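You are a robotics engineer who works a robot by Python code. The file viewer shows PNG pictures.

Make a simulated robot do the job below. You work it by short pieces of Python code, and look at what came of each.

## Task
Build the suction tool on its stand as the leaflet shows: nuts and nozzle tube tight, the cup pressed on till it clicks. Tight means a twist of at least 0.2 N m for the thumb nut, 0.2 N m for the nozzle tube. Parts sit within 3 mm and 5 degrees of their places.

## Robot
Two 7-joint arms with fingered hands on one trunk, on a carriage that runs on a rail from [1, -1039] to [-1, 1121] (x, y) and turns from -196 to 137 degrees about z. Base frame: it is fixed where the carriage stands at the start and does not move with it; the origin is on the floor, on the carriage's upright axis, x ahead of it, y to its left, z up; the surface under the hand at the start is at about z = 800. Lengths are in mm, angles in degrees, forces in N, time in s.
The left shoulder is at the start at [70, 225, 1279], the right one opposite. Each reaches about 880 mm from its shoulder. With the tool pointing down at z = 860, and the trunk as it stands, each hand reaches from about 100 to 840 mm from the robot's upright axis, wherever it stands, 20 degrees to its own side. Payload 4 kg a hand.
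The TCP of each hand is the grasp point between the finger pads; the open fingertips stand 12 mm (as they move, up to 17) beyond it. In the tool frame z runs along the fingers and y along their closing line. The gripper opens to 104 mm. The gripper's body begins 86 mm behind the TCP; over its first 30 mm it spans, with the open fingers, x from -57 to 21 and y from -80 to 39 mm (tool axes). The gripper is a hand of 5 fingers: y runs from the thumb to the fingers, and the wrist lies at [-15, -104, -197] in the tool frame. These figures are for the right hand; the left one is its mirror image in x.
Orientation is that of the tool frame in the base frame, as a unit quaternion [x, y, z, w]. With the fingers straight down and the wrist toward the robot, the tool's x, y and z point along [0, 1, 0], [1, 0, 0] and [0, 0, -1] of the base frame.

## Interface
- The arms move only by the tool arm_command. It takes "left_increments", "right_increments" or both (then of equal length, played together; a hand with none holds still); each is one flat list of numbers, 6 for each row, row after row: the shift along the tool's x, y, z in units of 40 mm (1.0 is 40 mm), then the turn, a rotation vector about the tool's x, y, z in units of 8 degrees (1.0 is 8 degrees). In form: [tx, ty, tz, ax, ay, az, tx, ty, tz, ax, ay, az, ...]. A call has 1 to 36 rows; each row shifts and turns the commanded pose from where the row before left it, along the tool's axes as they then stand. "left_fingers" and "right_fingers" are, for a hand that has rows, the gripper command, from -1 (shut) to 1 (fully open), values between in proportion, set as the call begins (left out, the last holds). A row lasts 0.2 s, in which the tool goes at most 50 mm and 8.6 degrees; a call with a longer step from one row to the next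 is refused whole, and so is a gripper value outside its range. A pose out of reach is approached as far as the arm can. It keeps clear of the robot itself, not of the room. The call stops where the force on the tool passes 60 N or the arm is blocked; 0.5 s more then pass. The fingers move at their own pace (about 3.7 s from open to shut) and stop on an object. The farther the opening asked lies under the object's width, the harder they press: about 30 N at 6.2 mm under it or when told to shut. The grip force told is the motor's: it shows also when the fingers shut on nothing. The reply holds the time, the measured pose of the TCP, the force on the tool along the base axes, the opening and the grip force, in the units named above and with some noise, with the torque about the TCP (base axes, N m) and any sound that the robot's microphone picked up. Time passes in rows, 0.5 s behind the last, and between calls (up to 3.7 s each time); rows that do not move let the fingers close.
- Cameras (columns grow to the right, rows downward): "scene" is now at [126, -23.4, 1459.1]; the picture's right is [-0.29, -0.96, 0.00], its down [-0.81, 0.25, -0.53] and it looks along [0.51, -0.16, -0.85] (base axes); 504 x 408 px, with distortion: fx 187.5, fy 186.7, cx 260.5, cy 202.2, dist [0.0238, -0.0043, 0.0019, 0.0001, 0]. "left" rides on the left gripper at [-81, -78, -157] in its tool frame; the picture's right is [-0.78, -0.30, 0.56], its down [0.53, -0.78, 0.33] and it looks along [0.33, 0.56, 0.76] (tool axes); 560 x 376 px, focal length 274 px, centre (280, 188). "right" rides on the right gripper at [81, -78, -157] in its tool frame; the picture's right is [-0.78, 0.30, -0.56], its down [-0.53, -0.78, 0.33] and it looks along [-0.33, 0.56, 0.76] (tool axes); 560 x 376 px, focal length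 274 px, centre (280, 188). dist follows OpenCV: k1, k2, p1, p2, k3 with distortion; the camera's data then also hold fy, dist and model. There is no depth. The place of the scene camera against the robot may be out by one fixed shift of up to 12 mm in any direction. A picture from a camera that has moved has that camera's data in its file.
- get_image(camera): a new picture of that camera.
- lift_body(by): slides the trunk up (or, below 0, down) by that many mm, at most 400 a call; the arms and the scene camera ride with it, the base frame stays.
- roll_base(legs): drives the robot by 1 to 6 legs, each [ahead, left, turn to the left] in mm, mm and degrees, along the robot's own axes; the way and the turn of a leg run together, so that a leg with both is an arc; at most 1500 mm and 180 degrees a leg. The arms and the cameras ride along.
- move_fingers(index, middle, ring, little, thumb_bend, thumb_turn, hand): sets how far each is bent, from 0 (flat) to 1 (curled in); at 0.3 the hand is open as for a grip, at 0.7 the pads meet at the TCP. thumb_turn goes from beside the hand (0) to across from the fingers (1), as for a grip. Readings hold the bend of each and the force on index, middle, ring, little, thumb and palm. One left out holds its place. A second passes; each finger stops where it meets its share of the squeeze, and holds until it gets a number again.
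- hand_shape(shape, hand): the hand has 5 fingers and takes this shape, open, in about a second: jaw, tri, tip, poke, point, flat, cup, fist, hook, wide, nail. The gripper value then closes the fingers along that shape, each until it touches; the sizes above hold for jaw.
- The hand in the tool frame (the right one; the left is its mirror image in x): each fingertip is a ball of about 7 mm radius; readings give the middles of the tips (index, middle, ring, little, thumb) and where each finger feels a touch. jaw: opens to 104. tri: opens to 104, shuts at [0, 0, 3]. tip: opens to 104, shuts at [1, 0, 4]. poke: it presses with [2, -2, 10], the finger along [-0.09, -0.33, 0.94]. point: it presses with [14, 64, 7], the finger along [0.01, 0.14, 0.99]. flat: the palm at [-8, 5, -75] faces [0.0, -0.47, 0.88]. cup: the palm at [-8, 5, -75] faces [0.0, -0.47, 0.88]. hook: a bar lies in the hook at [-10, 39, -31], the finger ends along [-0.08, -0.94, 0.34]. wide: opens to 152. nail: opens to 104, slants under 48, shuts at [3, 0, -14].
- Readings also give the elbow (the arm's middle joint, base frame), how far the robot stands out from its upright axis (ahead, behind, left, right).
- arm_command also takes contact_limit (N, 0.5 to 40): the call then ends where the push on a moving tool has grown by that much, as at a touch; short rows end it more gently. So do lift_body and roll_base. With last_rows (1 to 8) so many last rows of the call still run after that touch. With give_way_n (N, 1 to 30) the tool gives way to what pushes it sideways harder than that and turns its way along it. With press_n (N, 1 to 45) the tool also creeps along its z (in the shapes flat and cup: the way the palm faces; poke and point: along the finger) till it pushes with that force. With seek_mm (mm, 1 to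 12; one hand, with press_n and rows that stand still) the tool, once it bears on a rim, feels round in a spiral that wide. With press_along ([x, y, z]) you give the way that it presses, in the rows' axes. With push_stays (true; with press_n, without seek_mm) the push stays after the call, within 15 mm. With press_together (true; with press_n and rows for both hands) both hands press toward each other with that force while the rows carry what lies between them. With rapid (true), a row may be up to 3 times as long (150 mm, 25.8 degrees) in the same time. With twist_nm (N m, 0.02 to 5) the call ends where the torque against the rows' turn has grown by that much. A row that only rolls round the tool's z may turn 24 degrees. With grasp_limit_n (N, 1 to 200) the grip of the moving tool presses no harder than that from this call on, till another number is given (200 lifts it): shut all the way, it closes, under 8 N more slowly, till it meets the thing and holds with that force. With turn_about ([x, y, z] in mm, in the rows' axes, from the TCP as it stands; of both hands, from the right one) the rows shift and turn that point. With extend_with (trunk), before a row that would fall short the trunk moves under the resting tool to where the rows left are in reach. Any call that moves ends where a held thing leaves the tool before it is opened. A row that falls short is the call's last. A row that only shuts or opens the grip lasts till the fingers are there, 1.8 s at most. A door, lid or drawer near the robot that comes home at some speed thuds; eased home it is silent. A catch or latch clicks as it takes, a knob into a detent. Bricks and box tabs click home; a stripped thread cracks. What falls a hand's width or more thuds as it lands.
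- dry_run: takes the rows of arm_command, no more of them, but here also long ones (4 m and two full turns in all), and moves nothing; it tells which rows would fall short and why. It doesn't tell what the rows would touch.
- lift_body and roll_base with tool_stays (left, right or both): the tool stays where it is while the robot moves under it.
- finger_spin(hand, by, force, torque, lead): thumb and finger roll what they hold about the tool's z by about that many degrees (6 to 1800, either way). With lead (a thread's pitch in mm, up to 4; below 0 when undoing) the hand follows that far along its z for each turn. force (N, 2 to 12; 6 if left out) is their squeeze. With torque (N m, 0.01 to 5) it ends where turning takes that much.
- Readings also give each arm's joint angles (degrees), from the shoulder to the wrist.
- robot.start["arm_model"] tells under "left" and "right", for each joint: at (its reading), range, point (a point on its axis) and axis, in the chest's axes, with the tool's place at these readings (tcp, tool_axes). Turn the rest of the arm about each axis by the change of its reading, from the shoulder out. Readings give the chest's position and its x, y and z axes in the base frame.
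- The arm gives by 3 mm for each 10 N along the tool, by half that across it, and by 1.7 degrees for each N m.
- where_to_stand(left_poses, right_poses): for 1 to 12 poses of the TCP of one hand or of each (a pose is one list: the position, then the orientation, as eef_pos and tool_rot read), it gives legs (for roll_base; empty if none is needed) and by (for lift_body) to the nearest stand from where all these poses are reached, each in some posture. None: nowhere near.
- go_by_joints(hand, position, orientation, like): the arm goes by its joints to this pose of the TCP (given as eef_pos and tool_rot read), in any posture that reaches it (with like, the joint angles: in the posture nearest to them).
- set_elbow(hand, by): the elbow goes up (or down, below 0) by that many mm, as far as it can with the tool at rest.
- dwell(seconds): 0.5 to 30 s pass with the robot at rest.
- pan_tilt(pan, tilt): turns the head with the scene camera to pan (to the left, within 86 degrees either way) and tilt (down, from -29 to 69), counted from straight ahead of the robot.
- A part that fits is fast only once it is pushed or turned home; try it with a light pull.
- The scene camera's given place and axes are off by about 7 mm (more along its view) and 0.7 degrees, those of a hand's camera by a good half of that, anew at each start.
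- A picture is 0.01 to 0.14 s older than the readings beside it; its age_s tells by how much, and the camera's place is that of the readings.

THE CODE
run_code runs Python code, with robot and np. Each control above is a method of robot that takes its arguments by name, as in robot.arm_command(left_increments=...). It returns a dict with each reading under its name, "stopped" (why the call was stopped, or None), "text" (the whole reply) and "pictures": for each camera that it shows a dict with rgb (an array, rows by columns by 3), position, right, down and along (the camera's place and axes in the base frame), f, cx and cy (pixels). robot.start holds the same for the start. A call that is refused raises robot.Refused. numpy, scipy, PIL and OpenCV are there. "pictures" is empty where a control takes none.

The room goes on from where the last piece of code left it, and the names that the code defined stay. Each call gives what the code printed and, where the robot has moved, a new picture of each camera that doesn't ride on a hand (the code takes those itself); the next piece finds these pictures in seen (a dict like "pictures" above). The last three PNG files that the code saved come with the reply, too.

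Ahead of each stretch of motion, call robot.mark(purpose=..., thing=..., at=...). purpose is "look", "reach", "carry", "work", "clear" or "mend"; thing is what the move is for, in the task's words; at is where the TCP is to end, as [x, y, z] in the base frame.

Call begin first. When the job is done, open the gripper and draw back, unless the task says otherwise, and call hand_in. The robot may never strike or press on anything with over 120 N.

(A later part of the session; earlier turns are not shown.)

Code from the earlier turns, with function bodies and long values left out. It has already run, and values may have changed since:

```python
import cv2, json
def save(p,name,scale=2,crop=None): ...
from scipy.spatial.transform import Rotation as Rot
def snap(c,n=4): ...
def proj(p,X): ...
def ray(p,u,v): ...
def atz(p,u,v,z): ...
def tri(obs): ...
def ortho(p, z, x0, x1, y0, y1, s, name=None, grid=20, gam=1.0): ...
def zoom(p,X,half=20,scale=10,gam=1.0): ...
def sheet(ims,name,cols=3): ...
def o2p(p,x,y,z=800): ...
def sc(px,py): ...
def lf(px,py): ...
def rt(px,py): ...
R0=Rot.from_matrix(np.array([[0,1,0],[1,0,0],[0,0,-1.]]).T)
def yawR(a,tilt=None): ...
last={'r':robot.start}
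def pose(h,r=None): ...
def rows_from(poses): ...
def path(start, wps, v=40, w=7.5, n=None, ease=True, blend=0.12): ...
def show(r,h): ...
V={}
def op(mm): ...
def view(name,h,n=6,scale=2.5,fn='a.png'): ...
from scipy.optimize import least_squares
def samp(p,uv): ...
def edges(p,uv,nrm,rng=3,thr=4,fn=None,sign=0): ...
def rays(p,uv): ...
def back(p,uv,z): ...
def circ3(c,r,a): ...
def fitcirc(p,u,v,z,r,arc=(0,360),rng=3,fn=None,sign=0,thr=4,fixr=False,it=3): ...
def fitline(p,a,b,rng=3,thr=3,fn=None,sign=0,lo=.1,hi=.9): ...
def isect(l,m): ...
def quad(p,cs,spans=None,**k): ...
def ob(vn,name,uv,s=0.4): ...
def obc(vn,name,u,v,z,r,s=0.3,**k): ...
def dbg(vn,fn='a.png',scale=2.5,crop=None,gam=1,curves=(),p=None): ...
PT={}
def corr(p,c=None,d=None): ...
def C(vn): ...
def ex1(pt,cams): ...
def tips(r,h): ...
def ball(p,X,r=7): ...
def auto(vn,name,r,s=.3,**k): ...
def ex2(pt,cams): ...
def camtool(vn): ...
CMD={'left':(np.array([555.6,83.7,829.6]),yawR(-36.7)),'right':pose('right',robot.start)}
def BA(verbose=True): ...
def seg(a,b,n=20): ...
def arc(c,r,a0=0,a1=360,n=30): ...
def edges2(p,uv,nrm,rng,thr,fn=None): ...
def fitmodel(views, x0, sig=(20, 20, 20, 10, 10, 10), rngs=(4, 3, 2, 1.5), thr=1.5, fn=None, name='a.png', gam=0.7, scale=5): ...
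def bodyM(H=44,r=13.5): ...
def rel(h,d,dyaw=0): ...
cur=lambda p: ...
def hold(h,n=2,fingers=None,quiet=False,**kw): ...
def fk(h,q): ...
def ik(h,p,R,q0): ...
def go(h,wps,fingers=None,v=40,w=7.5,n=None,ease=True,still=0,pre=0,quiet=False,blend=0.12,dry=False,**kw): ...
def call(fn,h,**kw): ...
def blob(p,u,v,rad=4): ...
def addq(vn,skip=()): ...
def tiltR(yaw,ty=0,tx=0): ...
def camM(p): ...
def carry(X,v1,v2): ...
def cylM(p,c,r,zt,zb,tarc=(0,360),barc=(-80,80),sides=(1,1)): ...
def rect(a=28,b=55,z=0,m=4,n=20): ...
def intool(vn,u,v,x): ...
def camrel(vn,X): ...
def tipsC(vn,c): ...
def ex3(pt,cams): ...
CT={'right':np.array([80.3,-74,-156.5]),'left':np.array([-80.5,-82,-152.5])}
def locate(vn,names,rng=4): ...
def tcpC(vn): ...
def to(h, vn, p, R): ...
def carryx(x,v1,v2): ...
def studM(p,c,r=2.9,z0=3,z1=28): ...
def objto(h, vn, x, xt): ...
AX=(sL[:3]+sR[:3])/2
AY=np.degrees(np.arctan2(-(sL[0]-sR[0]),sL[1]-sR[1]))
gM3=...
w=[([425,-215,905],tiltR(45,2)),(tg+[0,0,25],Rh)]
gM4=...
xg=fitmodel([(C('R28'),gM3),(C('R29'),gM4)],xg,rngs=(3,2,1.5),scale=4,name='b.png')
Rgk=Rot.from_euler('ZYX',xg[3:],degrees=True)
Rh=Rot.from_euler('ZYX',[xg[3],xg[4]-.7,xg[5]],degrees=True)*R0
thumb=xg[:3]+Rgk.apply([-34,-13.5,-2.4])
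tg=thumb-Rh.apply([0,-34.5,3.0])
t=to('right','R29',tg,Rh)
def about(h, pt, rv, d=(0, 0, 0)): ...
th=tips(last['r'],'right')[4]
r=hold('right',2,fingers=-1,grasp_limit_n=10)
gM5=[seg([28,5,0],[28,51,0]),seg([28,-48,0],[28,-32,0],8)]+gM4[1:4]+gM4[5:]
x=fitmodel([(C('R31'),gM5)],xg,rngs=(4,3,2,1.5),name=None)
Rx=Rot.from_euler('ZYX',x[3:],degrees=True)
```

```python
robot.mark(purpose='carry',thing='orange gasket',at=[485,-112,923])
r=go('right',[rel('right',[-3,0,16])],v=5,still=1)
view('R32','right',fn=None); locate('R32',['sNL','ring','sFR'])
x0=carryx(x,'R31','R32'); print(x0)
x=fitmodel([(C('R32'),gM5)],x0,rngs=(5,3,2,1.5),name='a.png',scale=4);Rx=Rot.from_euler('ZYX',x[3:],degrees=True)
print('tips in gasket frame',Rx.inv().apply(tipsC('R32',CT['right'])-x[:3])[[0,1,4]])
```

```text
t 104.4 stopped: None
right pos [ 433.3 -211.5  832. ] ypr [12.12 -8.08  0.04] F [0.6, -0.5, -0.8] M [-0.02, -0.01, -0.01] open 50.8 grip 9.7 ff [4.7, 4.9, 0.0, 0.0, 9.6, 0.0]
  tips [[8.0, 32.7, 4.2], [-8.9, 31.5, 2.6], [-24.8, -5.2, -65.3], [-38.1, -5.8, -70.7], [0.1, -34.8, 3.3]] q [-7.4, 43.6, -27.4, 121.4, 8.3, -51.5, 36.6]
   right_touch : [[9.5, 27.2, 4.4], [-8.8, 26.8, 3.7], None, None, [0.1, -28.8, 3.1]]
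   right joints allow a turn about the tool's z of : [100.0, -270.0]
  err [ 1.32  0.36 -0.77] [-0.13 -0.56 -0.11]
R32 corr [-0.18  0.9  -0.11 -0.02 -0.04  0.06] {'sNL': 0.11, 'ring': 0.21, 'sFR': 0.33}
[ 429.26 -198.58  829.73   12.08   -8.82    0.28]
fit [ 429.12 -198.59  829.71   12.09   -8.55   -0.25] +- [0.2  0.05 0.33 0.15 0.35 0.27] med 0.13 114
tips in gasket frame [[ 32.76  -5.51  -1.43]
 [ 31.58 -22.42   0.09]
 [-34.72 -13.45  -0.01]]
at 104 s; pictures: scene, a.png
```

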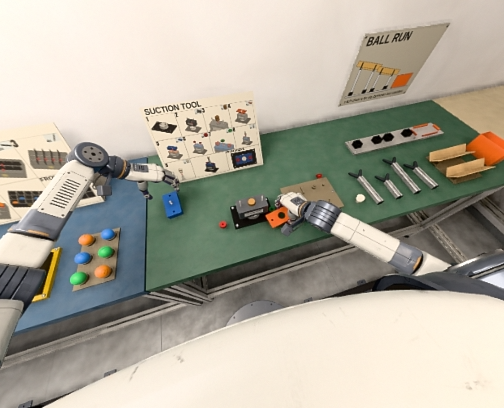

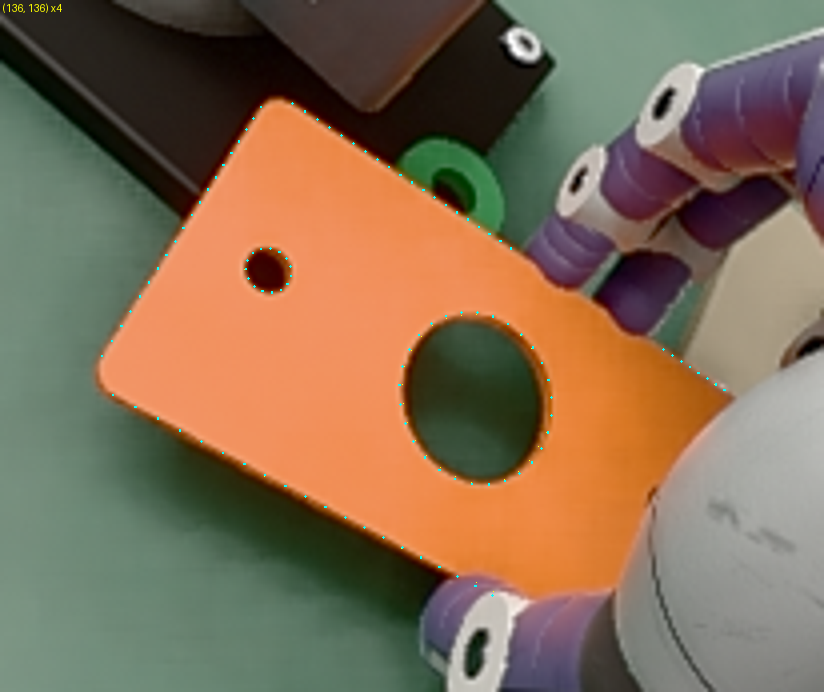

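```python
w=[objto('right','R32',x,[424,-198,915,10,-2,0]),objto('right','R32',x,[445,-160,935,4,0,0]),objto('right','R32',x,[*AX[:2],932,AY,0,0]),objto('right','R32',x,[*AX[:2],918.5,AY,0,0])]
r=go('right',w,v=16,still=2)
view('R33','right'); locate('R33',['sNL','sFL','sNR','nut1'])
x0=carryx(x,'R32','R33'); print(x0)
x=fitmodel([(C('R33'),gM5)],x0,rngs=(5,3,2,1.5),name='b.png',scale=5);Rx=Rot.from_euler('ZYX',x[3:],degrees=True)
print(x[:3]-AX,x[3]-AY)
```

```text
t 108.0 stopped: None
right pos [ 484.7 -112.8  921.1] ypr [0.65 0.64 0.65] F [0.7, 0.7, -0.7] M [-0.01, 0.01, -0.02] open 49.9 grip 10.4 ff [5.1, 4.5, 0.0, 0.0, 9.7, 0.1]
  tips [[9.3, 31.9, 3.9], [-9.4, 32.6, 3.3], [-25.4, -4.4, -65.0], [-38.1, -5.8, -70.7], [0.8, -34.8, 3.2]] q [19.6, 23.7, -38.1, 120.2, 7.8, -91.8, 43.6]
   left_mean force : [0.0, 0.04, -0.03]
   right_mean force : [0.35, 0.08, -0.36]
   right_touch : [[8.6, 26.7, 4.1], [-9.1, 27.0, 4.1], None, None, [-0.4, -28.0, 2.5]]
   right joints allow a turn about the tool's z of : [50.0, -240.0]
  err [-1.11 -0.88 -0.42] [ 0.1  -0.34  0.02]
R33 corr [-0.28 -0.67 -0.81 -0.05  0.03  0.04] {'sNL': 0.11, 'sFL': 0.13, 'sNR': 0.14, 'nut1': 0.11}
[484.17 -98.41 918.68   0.4    0.4    0.31]
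fit [483.89 -98.47 918.22   0.32   0.39  -0.87] +- [0.15 0.06 0.36 0.15 0.34 0.29] med 0.13 114
[-1.32 -0.06 40.89] -0.20900845606731927
at 108 s; pictures: scene, a.png, b.png
```

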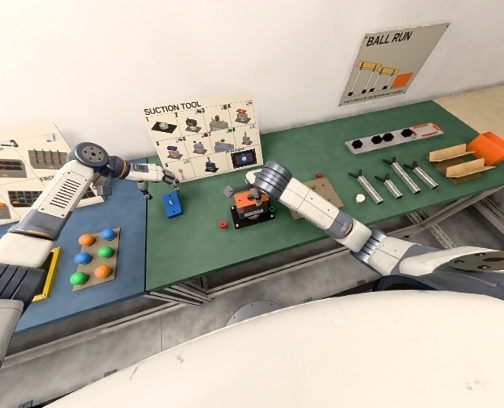

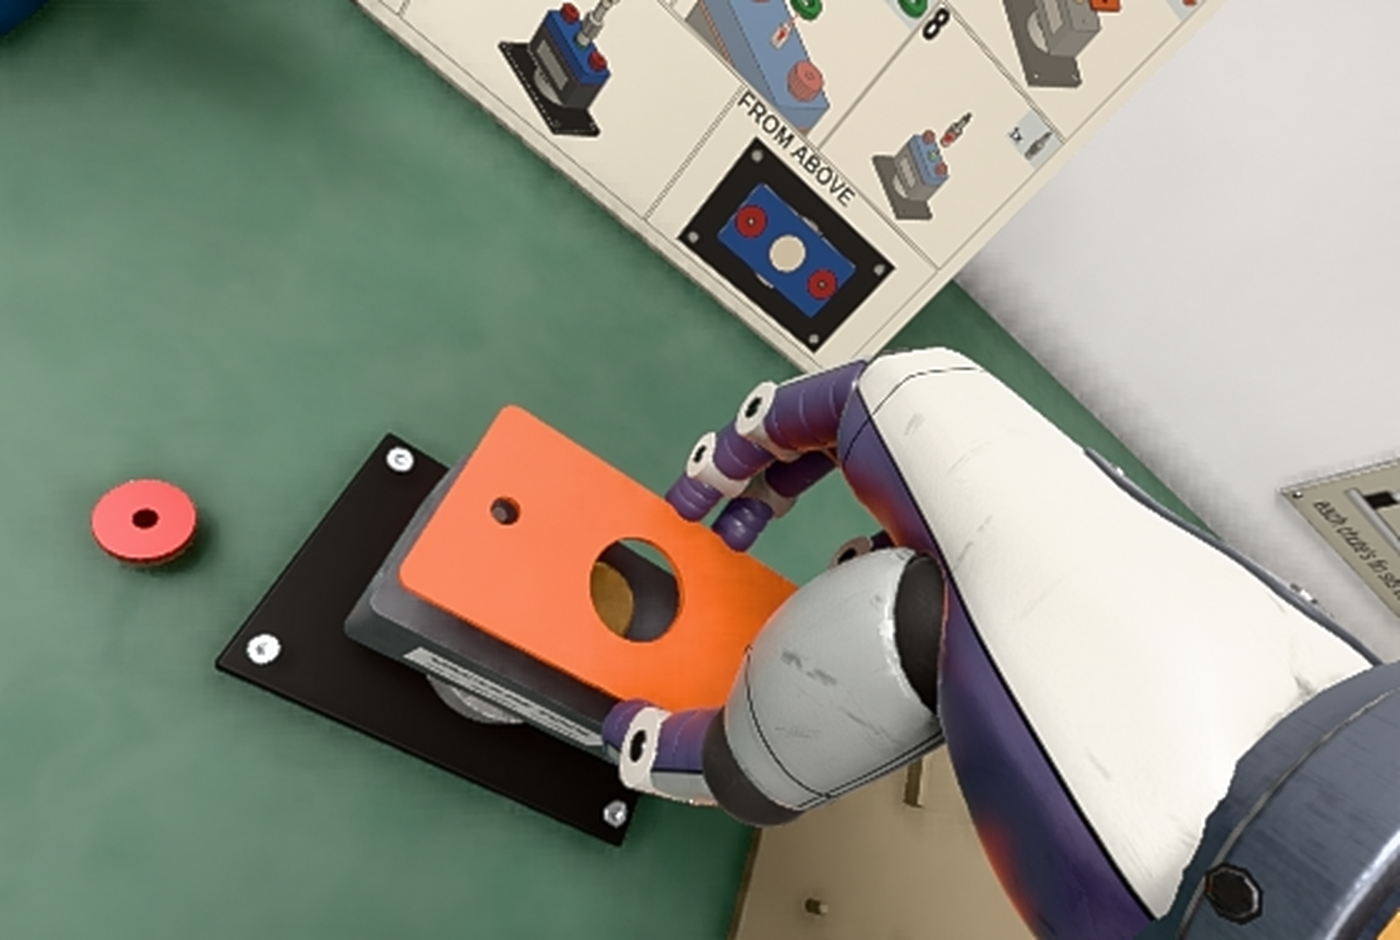

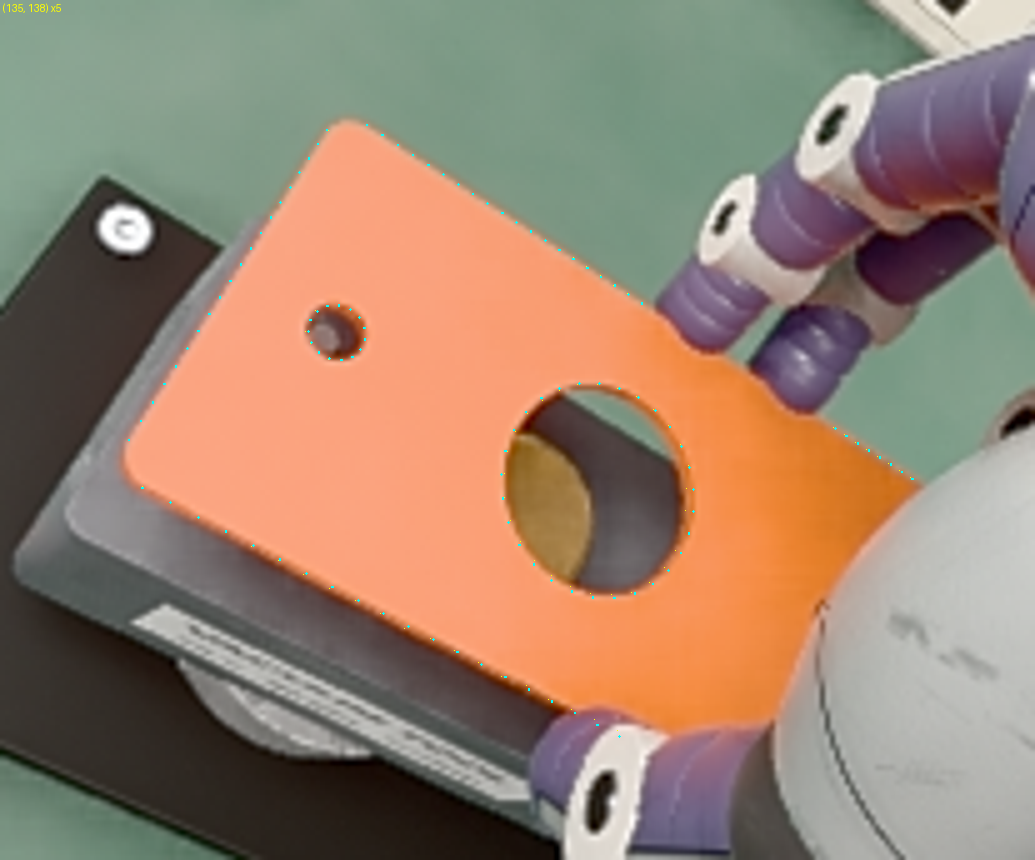

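```python
w=[objto('right','R33',x,[*AX[:2],916,AY,0,0]),objto('right','R33',x,[*AX[:2],902,AY,0,0])]
r=go('right',w,v=2.5,contact_limit=2.2,blend=0)
view('R34','right',fn=None); locate('R34',['sNL','sFL','sNR','nut1'])
x0=carryx(x,'R33','R34'); print(x0)
x=fitmodel([(C('R34'),gM5)],x0,rngs=(5,3,2,1.5),name='b.png',scale=5);Rx=Rot.from_euler('ZYX',x[3:],degrees=True)
print(x[:3]-AX,x[3]-AY)
```

```text
t 110.2 stopped: None
right pos [ 487.7 -114.2  904.2] ypr [0.65 0.48 1.3 ] F [0.0, 0.4, 0.4] M [0.05, 0.01, -0.02] open 49.9 grip 9.4 ff [4.9, 4.7, 0.1, 0.0, 9.8, 0.0]
  tips [[8.7, 31.3, 4.6], [-9.4, 32.6, 3.3], [-25.4, -4.4, -65.0], [-38.1, -5.8, -70.7], [-0.1, -35.0, 2.9]] q [18.0, 24.1, -38.1, 118.5, 7.3, -88.0, 43.9]
   right_touch : [[9.1, 27.0, 4.7], [-9.4, 26.6, 4.3], None, None, [0.0, -28.4, 2.9]]
   right joints allow a turn about the tool's z of : [60.0, -240.0]
  err [ 0.54 -2.29 -0.92] [-0.13 -0.12 -0.2 ]
R34 corr [-0.35 -0.47  0.63 -0.03  0.02 -0.05] {'sNL': 0.06, 'sFL': 0.07, 'sNR': 0.14, 'nut1': 0.06}
[486.47 -99.05 902.06   0.37   0.11  -0.2 ]
fit [485.97 -99.23 902.89   0.92   0.5    0.94] +- [0.13 0.06 0.33 0.16 0.32 0.3 ] med 0.15 114
[ 0.75 -0.81 25.57] 0.3941827094013536
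at 110 s; pictures: scene, b.png
```

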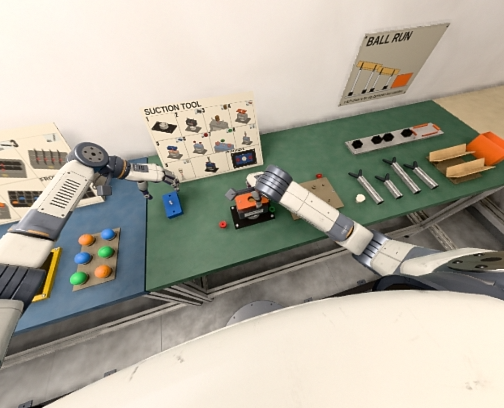

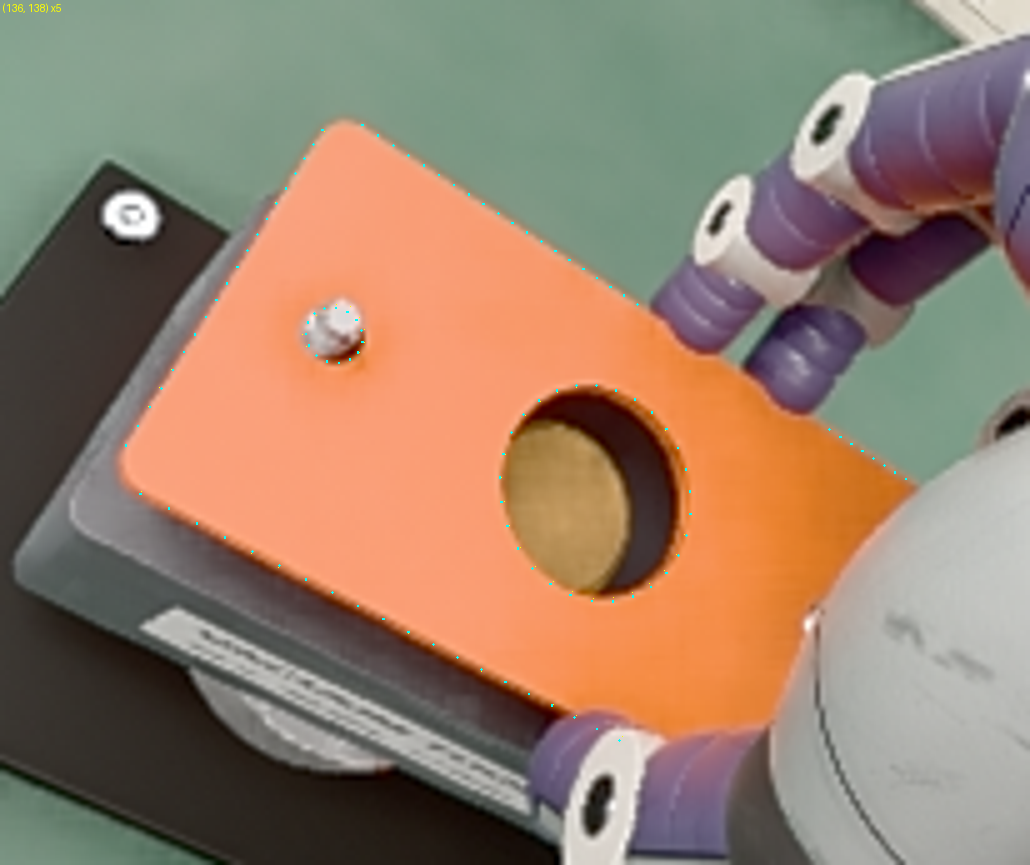

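```python
r=go('right',[rel('right',[-.8,.8,-4]),rel('right',[-.8,.8,-22.5])],v=4,contact_limit=3,blend=0)
view('R35','right',fn=None); locate('R35',['sNL','sFL','sNR','nut1'])
x0=carryx(x,'R34','R35'); print(x0)
x=fitmodel([(C('R35'),gM5[:4])],x0,rngs=(5,3,2,1.5),sig=(3,3,1,2,1,1),name='b.png',scale=5)
print(x[:3]-AX,x[3]-AY)
```

```text
t 112.3 stopped: None
right pos [ 487.  -112.3  884.3] ypr [0.65 0.48 1.3 ] F [0.3, -1.1, 1.3] M [-0.01, 0.04, -0.03] open 49.8 grip 10.0 ff [5.2, 5.1, 0.0, 0.0, 9.9, 0.0]
  tips [[8.7, 31.3, 4.6], [-9.4, 32.6, 3.3], [-25.4, -4.4, -65.0], [-38.1, -5.8, -70.7], [-0.1, -35.0, 2.9]] q [16.7, 24.7, -39.5, 116.3, 5.9, -84.4, 45.1]
   right_touch : [[9.3, 26.5, 3.7], [-8.7, 27.3, 4.1], None, None, [-0.1, -29.0, 4.6]]
   right joints allow a turn about the tool's z of : [60.0, -230.0]
  err [ 0.64 -1.19  1.68] [-0.13 -0.12 -0.2 ]
R35 corr [-0.12  0.89  0.91  0.01  0.02  0.01] {'sNL': 0.08, 'sFL': 0.2, 'sNR': 0.16, 'nut1': 0.11}
[484.96 -98.4  881.56   0.89   0.5    0.95]
fit [485.19 -98.5  881.4    0.59   0.59   0.22] +- [0.31 0.06 0.79 0.15 0.61 0.3 ] med 0.11 68
[-0.02 -0.09  4.07] 0.06402476853425942
at 112 s; pictures: scene, b.png
```

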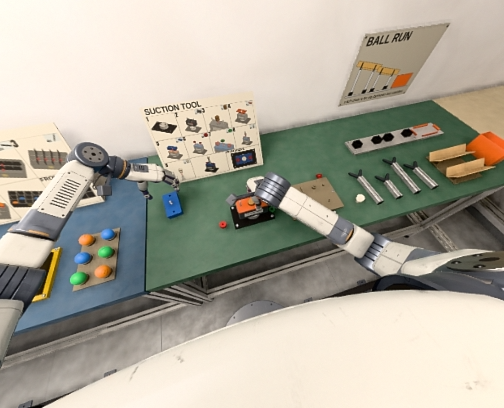

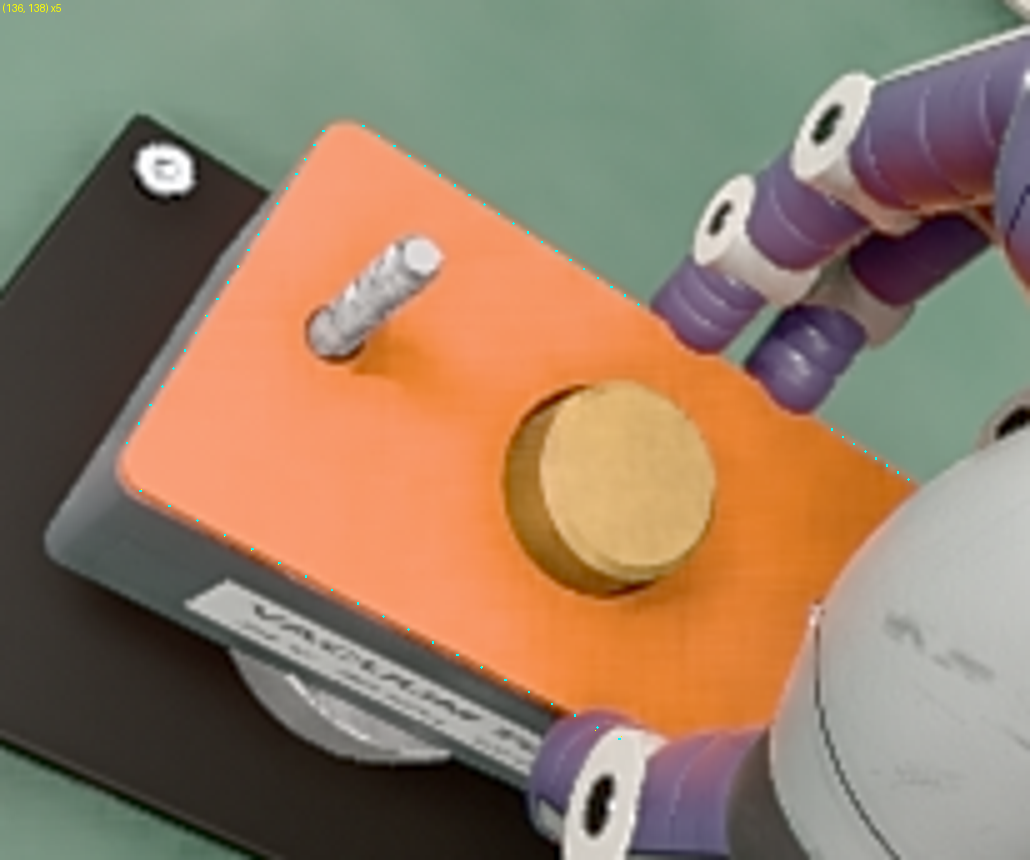

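```python
robot.mark(purpose='clear',thing='orange gasket',at=[486,-111,940])
r=go('right',[rel('right',[0,0,57])],fingers=op(76),pre=1,v=30)
view('R36','right',fn=None); locate('R36',['sNL','sFL','sNR','nut1'])
x=fitmodel([(C('R36'),rect()[:2]+rect()[3:])],[*AX[:2],880.3,AY,0,0],rngs=(3,2,1.5),name='b.png',scale=4); print(x[:3]-AX)
# silhouette fit of a cylinder in red
def redness(S): return S[...,0]-S[...,1]
def silpts(p,u,v,half=30,thr=None,fn=redness):
    u,v=int(u),int(v); x0,y0=max(u-half,0),max(v-half,0)
    a=fn(p['rgb'][y0:v+half,x0:u+half]).astype(np.float32); a=cv2.resize(a,None,fx=6,fy=6,interpolation=cv2.INTER_CUBIC)
    cs,_=cv2.findContours((a>thr).astype(np.uint8),cv2.RETR_EXTERNAL,cv2.CHAIN_APPROX_NONE)
    c=max(cs,key=cv2.contourArea)[::5,0]; return (c+.5)/6+[x0,y0]
def cylpts(c,ax,r,h,n=40):
    ax=ax/np.linalg.norm(ax); a=np.cross(ax,[.3,.9,.1]); a/=np.linalg.norm(a); b=np.cross(ax,a); t=np.linspace(0,2*np.pi,n,endpoint=False)[:,None]
    ring=r*(np.cos(t)*a+np.sin(t)*b); return np.vstack([c+ring+ax*h/2,c+ring-ax*h/2])
DIRS=np.stack([np.cos(np.linspace(0,2*np.pi,36,endpoint=False)),np.sin(np.linspace(0,2*np.pi,36,endpoint=False))],1)
def axv(a,b): return Rot.from_rotvec(np.radians([a,b,0])).apply([0,0,1.])
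def fitcyl(obs,x0,r=None,h=None,extra=None):
    sup=[(s@DIRS.T).max(0) for p,s in obs]
    def res(x):
        P_=cylpts(x[:3],axv(*x[3:5]),r or x[5],h or x[6],80)
        return np.concatenate([((proj(p,P_)@DIRS.T).max(0)-su)/.3 for (p,s),su in zip(obs,sup)]+[(x-x0)/50]+([extra(x)] if extra else []))
    s=least_squares(res,np.array(x0,float),loss='soft_l1'); print('cyl',s.x,'axis',axv(*s.x[3:5]),'med',np.median(abs(s.fun))*.3); return s.x
def redr(S): return (S[...,0]-S[...,1])/(S[...,0]+S[...,1]+10)
o=[(C(v),silpts(V[v],*proj(C(v),PT['nut1'])[0],half=40,thr=.3,fn=redr)) for v in('L2','L4','L8','R11','R15')]
n1=fitcyl(o,[464,22,808,0,0,12.5,16])
o=[(C('R0'),silpts(V['R0'],213,195,thr=.35,fn=redr)),(C('R2'),silpts(V['R2'],362,353,half=20,thr=.35,fn=redr)),(C('S0'),silpts(V['S0'],319,176,half=8,thr=.35,fn=redr))]
n2=fitcyl(o,[573,-432,812,0,50,12.5,16],n1[5],n1[6])
sheet([dbg('',None,12,tuple(int(q) for q in np.r_[s.mean(0)-18,s.mean(0)+18]),.7,[proj(p,cylpts(n2[:3],axv(*n2[3:5]),n1[5],n1[6]))],p=p) for p,s in o],'a.png')
```

```text
t 114.4 stopped: None
right pos [ 484.8 -113.4  938.5] ypr [0.66 0.56 1.38] F [0.5, 0.1, 0.7] M [0.0, 0.02, -0.01] open 77.6 grip 0.1 ff [0.0, 0.0, 0.1, 0.0, 0.0, 0.0]
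  tips [[9.0, 44.6, 3.6], [-7.9, 44.9, 4.1], [-24.7, -7.2, -54.7], [-36.1, -9.1, -60.9], [-1.1, -47.2, 2.8]] q [20.8, 23.7, -37.3, 121.9, 9.3, -93.8, 43.7]
   right joints allow a turn about the tool's z of : [50.0, -240.0]
  err [-1.56 -2.29 -1.12] [-0.05 -0.04 -0.2 ]
R36 corr [ 0.44  0.06  0.21 -0.03 -0.01  0.04] {'sNL': 0.15, 'sFL': 0.17, 'sNR': 0.18, 'nut1': 0.09}
fit [484.14 -98.39 884.06   0.79   1.39   0.55] +- [2.24 0.28 7.63 0.2  5.57 0.62] med 0.11 60
[-1.07  0.03  6.74]
cyl [464.13  22.05 810.47  -2.04  -2.53  12.51   9.52] axis [-0.04  0.04  1.  ] med 0.2980503155602605
cyl [ 575.89 -432.68  810.47   -5.9    33.76   12.5    16.  ] axis [0.55 0.1  0.83] med 0.34569151853901303
at 114 s; pictures: scene, b.png, a.png
```

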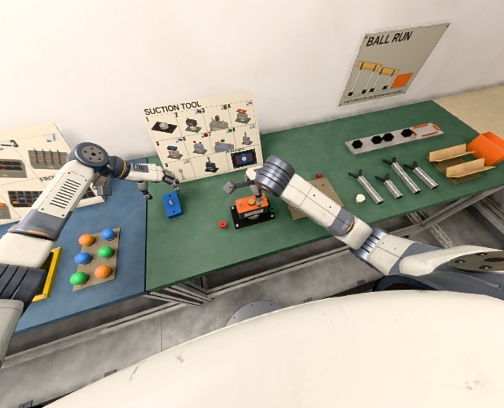

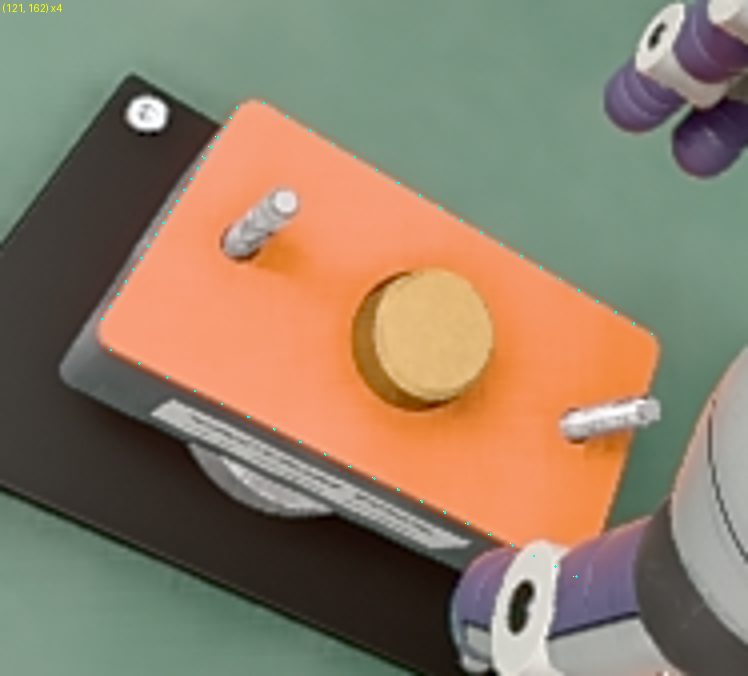

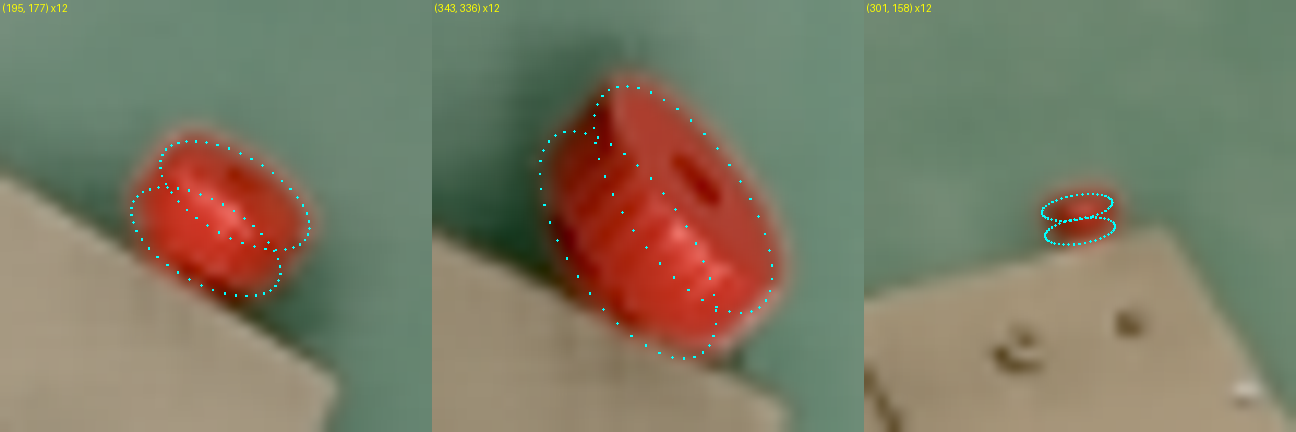

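```python
view('L12','left',fn=None); addq('L12'); locate('L12',['bh','nut1'])
covM=[seg([28,-51,0],[28,51,0]),seg([-24,-55,0],[24,-55,0]),seg([-28,-51,0],[-28,20,0]),arc([0,-40.8,0],3.5),arc([0,40.8,0],3.5),seg([0,55,0],[24,55,0],10)]
xc=fitmodel([(C('L12'),covM),(C('R28'),rect()[:1]+rect()[3:]+covM[3:5])],[611,198,819.7,-82.2,0,0],sig=(9,9,9,5,.1,.1),name='b.png',scale=4)
def go2(wl,wr,n,lf=None,rf=None,still=0,**kw):
    pl=path(CMD['left'],wl,n=n);pr=path(CMD['right'],wr,n=n)
    a=dict(left_increments=rows_from(pl)+[0.]*6*still,right_increments=rows_from(pr)+[0.]*6*still)
    if lf is not None: a['left_fingers']=float(lf)
    if rf is not None: a['right_fingers']=float(rf)
    r=robot.arm_command(**a,**kw); last['r']=r
    CMD['left'],CMD['right']=(pl[-1],pr[-1]) if not r['stopped'] else (pose('left'),pose('right'))
    show(r,['left','right']); return r
tg=np.r_[xc[:2],814.5]; t=to('left','L12',tg,yawR(xc[3])); print(t[0])
robot.mark(purpose='reach',thing='blue cover',at=list(tg))
r=call('hand_shape','left',shape='tri')
r=go2([(t[0]+[0,0,40],t[1]),t],[([560,-410,945],yawR(-30))],11,lf=op(72),still=1)
view('L13','left',fn=None);view('R37','right',fn='c.png');addq('L13'); locate('L13',['bh'])
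Rx=Rot.from_euler('ZYX',xc[3:],degrees=True)
print('tips in cover frame',Rx.inv().apply(tipsC('L13',CT['left'])-xc[:3])[[0,1,4]])
dbg('L13','a.png',2.5,None,.8,[ball(C('L13'),X,6) for X in tipsC('L13',CT['left'])[[0,1,4]]])
```

```text
L12 corr [-0.4   0.43 -0.27  0.01 -0.01 -0.04] {'q0': 0.14, 'q1': 0.17, 'q2': 0.08, 'q3': 0.1, 'bh': 0.03, 'nut1': 0.05}
fit [611.39 198.19 819.3  -81.91  -0.01  -0.01] +- [0.05 0.04 0.08 0.07 0.09 0.07] med 0.12 230
[612.61 199.62 817.22]
t 115.3 stopped: None
left pos [609.2 196.6 897.9] ypr [-82.2   -0.01   0.11] F [-0.6, 0.0, -0.4] M [-0.02, -0.02, 0.01] open 98.4 grip 0.0 ff [0.0, 0.0, 0.0, 0.0, 0.0, 0.0]
  tips [[-9.3, 58.0, 3.2], [8.5, 58.0, 4.6], [25.3, -6.8, -51.6], [36.4, -8.9, -56.4], [0.0, -58.3, 2.5]] q [49.4, 32.4, -46.2, 65.9, 85.7, -75.1, -66.6]
t 118.0 stopped: None
left pos [612.6 197.6 815.5] ypr [-82.32   0.     0.  ] F [0.5, -0.6, 0.0] M [-0.03, 0.02, 0.0] open 72.7 grip 0.1 ff [0.1, 0.0, 0.0, 0.0, 0.1, 0.0]
  tips [[-9.2, 43.3, 4.0], [9.5, 41.9, 4.8], [24.4, -7.3, -55.5], [36.1, -9.6, -61.9], [0.1, -43.7, 2.8]] q [46.4, 26.6, -46.3, 52.2, 84.9, -69.7, -78.0]
right pos [ 558.2 -411.8  945.4] ypr [-30.41  -0.33   0.34] F [-0.9, -0.3, -0.3] M [0.0, -0.03, 0.01] open 77.6 grip 0.1 ff [0.1, 0.1, 0.0, 0.0, 0.1, 0.1]
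  tips [[9.0, 44.6, 3.6], [-7.9, 44.9, 4.1], [-24.7, -7.2, -54.7], [-36.1, -9.1, -60.9], [-1.1, -47.2, 2.8]] q [17.3, 42.2, -9.9, 104.0, 19.9, -84.0, 44.7]
   left joints allow a turn about the tool's z of : [30.0, -200.0]
   right joints allow a turn about the tool's z of : [180.0, -200.0]
L13 corr [-0.8   1.89  0.03 -0.05 -0.03 -0.02] {'q0': 0.09, 'q1': 0.23, 'q2': 0.09, 'q3': 0.12, 'bh': 0.1}
tips in cover frame [[ 43.75  -9.83  -9.71]
 [ 42.48   8.88 -10.5 ]
 [-43.18   0.08  -8.48]]
at 118 s; pictures: scene, b.png, c.png, a.png
```

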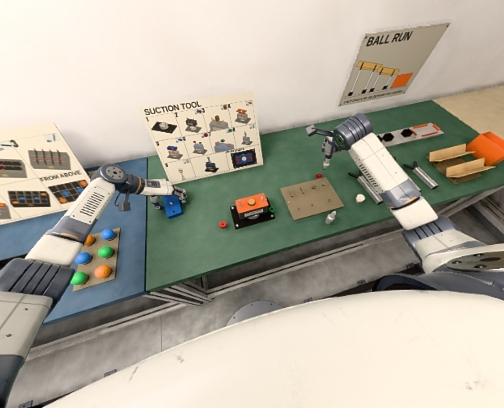

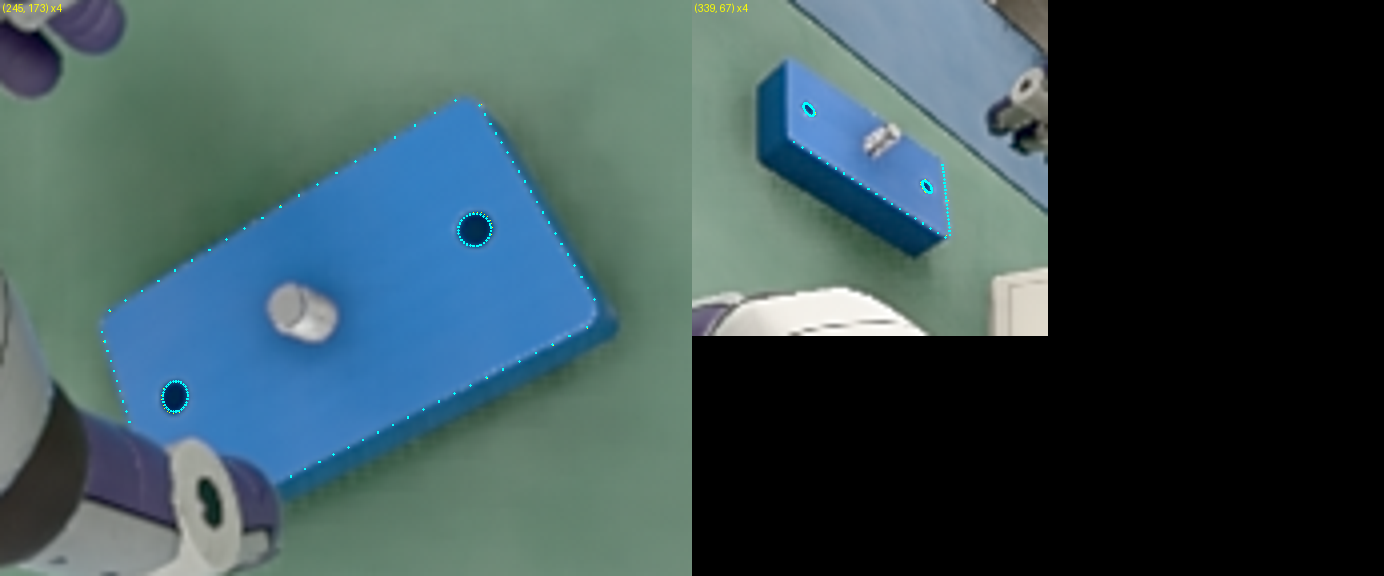

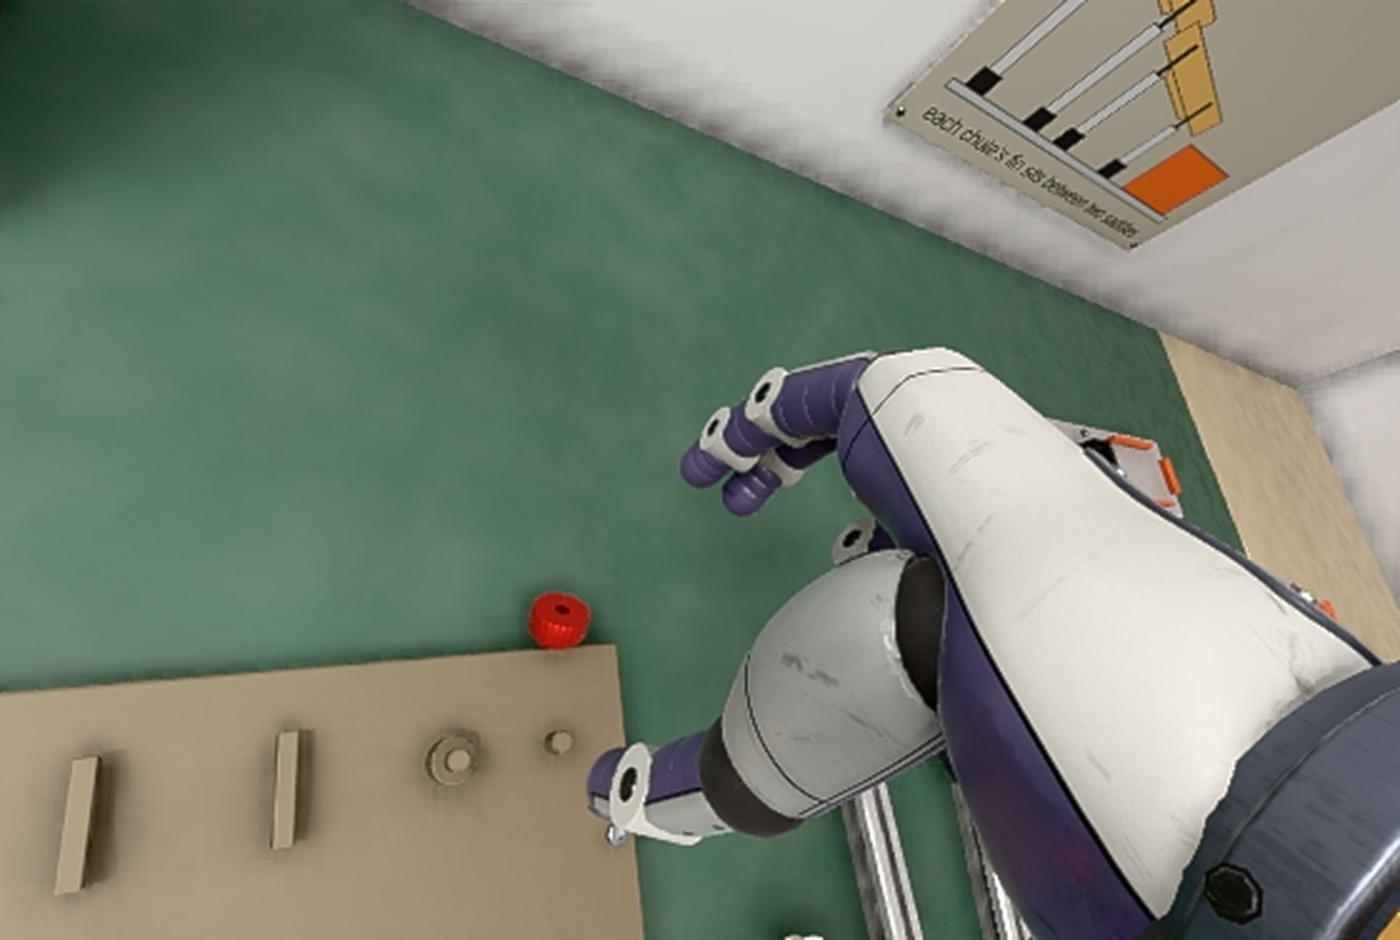

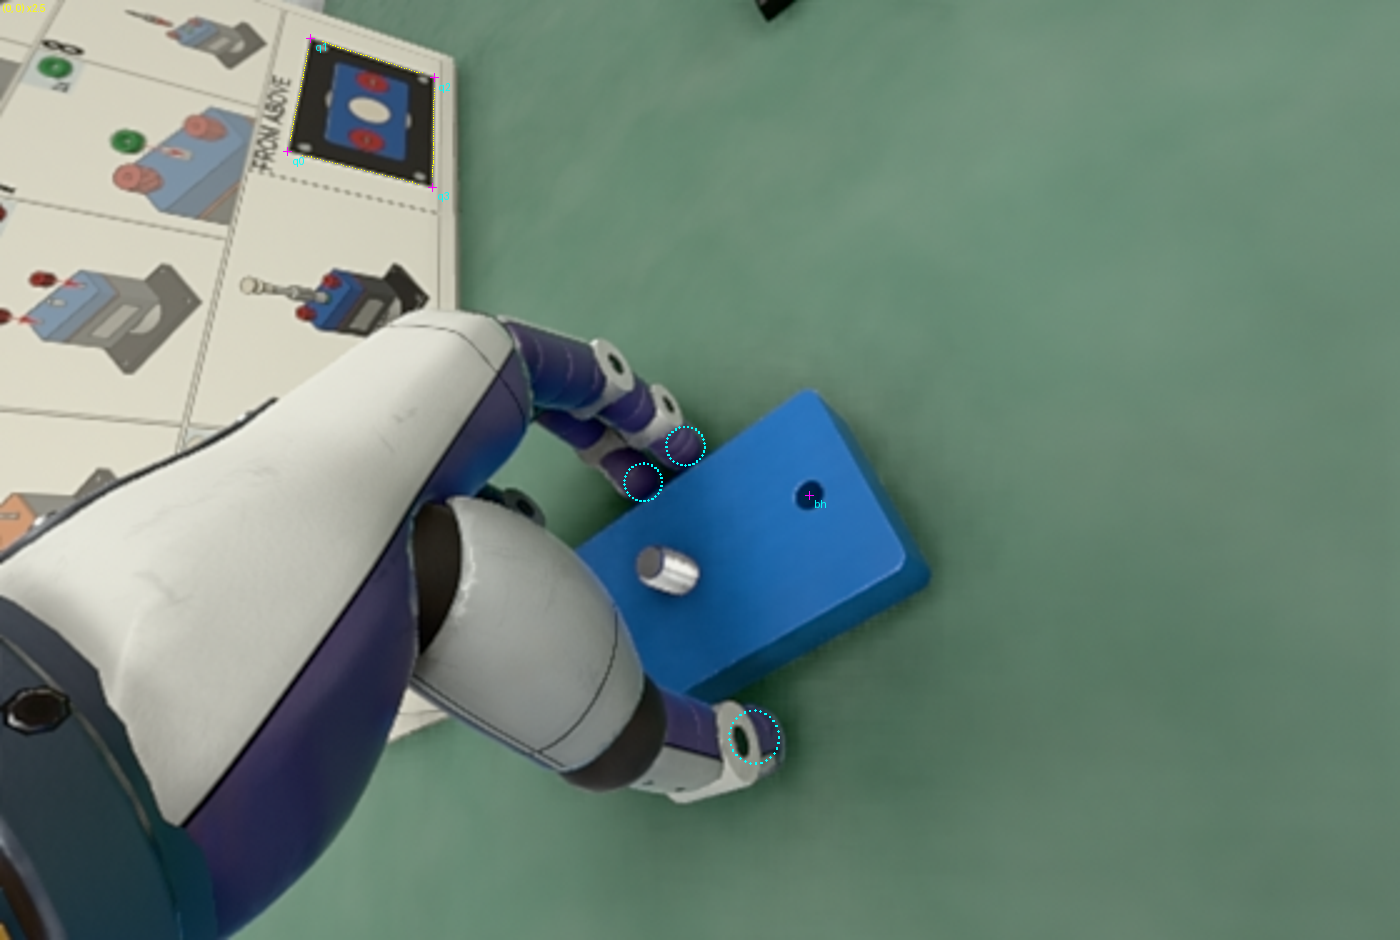

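```python
r=hold('left',2,fingers=-1,grasp_limit_n=16)
view('L14','left',fn=None);addq('L14'); locate('L14',[])
def covL(H=19.7): return [seg([28,-51,0],[28,-18,0]),seg([-24,-55,0],[24,-55,0]),seg([-28,-51,0],[-28,-12,0]),arc([0,-40.8,0],3.5),seg([-24,-55,-H],[10,-55,-H]),seg([-28,-51,-H],[-28,-14,-H]),seg([28,-18,0],[28,20,0],10)]
xa=fitmodel([(C('L13'),covL())],xc,name=None)
x=fitmodel([(C('L14'),covL())],xc,name='b.png',scale=4)
if r['left_opening']>40:
    robot.mark(purpose='carry',thing='blue cover',at=[AX[0],AX[1],931])
    w=[objto('left','L14',x,[606,190,880,-76,0,0]),objto('left','L14',x,[530,-10,952,-22,0,0]),objto('left','L14',x,[*AX[:2],952,AY,0,0]),objto('left','L14',x,[*AX[:2],936,AY,0,0])]
    r=go('left',w,v=26,still=2)
    view('L15','left'); addq('L15',skip=(1,)); locate('L15',['sFR','sNR','sNL','nut1','ring','tsc'])
    x0=carryx(x,'L14','L15'); print(x0)
    x=fitmodel([(C('L15'),covL())],x0,name='b.png',scale=5)
    print(x[:3]-AX,x[3]-AY)
```

```text
t 120.0 stopped: None
left pos [612.8 197.9 815.4] ypr [-82.2   -0.01   0.11] F [0.0, 0.2, -0.3] M [-0.01, -0.05, 0.01] open 48.4 grip 15.9 ff [7.6, 8.1, 0.0, 0.0, 15.6, 0.1]
  tips [[-9.6, 31.3, 4.4], [9.4, 32.0, 4.2], [24.7, -6.4, -61.6], [36.2, -8.1, -68.2], [-0.8, -34.3, 2.6]] q [46.4, 26.6, -46.3, 52.2, 84.9, -69.7, -78.0]
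   left_mean force : [-0.02, -0.09, 0.05]
   left_touch : [[-9.0, 27.2, 3.9], [9.2, 26.8, 3.4], None, None, [-0.3, -28.8, 2.7]]
   right_mean force : [-0.29, -0.03, -0.04]
   left joints allow a turn about the tool's z of : [30.0, -200.0]
L14 corr [-0.16  0.67  0.05  0.01 -0.01 -0.04] {'q0': 0.12, 'q1': 0.24, 'q2': 0.19, 'q3': 0.14}
fit [611.59 197.88 819.01 -81.87  -0.51   0.21] +- [0.06 0.11 0.22 0.12 0.16 0.17] med 0.11 140
fit [612.16 197.61 818.86 -81.94  -0.42   0.21] +- [0.06 0.11 0.22 0.11 0.15 0.17] med 0.11 140
t 124.1 stopped: None
left pos [484.4 -97.7 932.8] ypr [ 0.32  0.33 -0.49] F [-0.5, 0.9, -3.7] M [0.0, 0.02, 0.01] open 48.2 grip 16.0 ff [7.5, 7.8, 0.1, 0.0, 15.3, 0.0]
  tips [[-8.7, 30.7, 3.8], [9.3, 30.8, 3.9], [24.2, -4.2, -65.4], [36.6, -5.7, -70.8], [-0.8, -34.3, 2.6]] q [36.7, -1.3, -62.1, 98.4, -0.6, -99.4, 62.5]
   left_mean force : [-0.06, 0.12, -3.24]
   left_touch : [[-9.5, 26.6, 3.5], [9.3, 26.8, 4.2], None, None, [-0.1, -30.0, 2.7]]
   right_mean force : [0.12, -0.66, -0.17]
   left joints allow a turn about the tool's z of : [190.0, -30.0]
  err [-1.69 -2.14 -1.56] [-0.16 -0.11 -0.24]
L15 corr [ 0.36  0.89  0.14 -0.01 -0.    0.05] {'q0': 0.14, 'q2': 0.17, 'q3': 0.24, 'sFR': 0.06, 'sNR': 0.12, 'sNL': 0.03, 'nut1': 0.08, 'ring': 0.09, 'tsc': 0.16}
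[484.11 -97.91 936.7    0.64  -0.18  -0.17]
fit [484.3  -97.59 935.4    0.66  -0.21  -0.15] +- [0.12 0.05 0.23 0.12 0.16 0.17] med 0.12 140
[-0.91  0.82 58.07] 0.12854485942243654
at 124 s; pictures: scene, a.png, b.png
```

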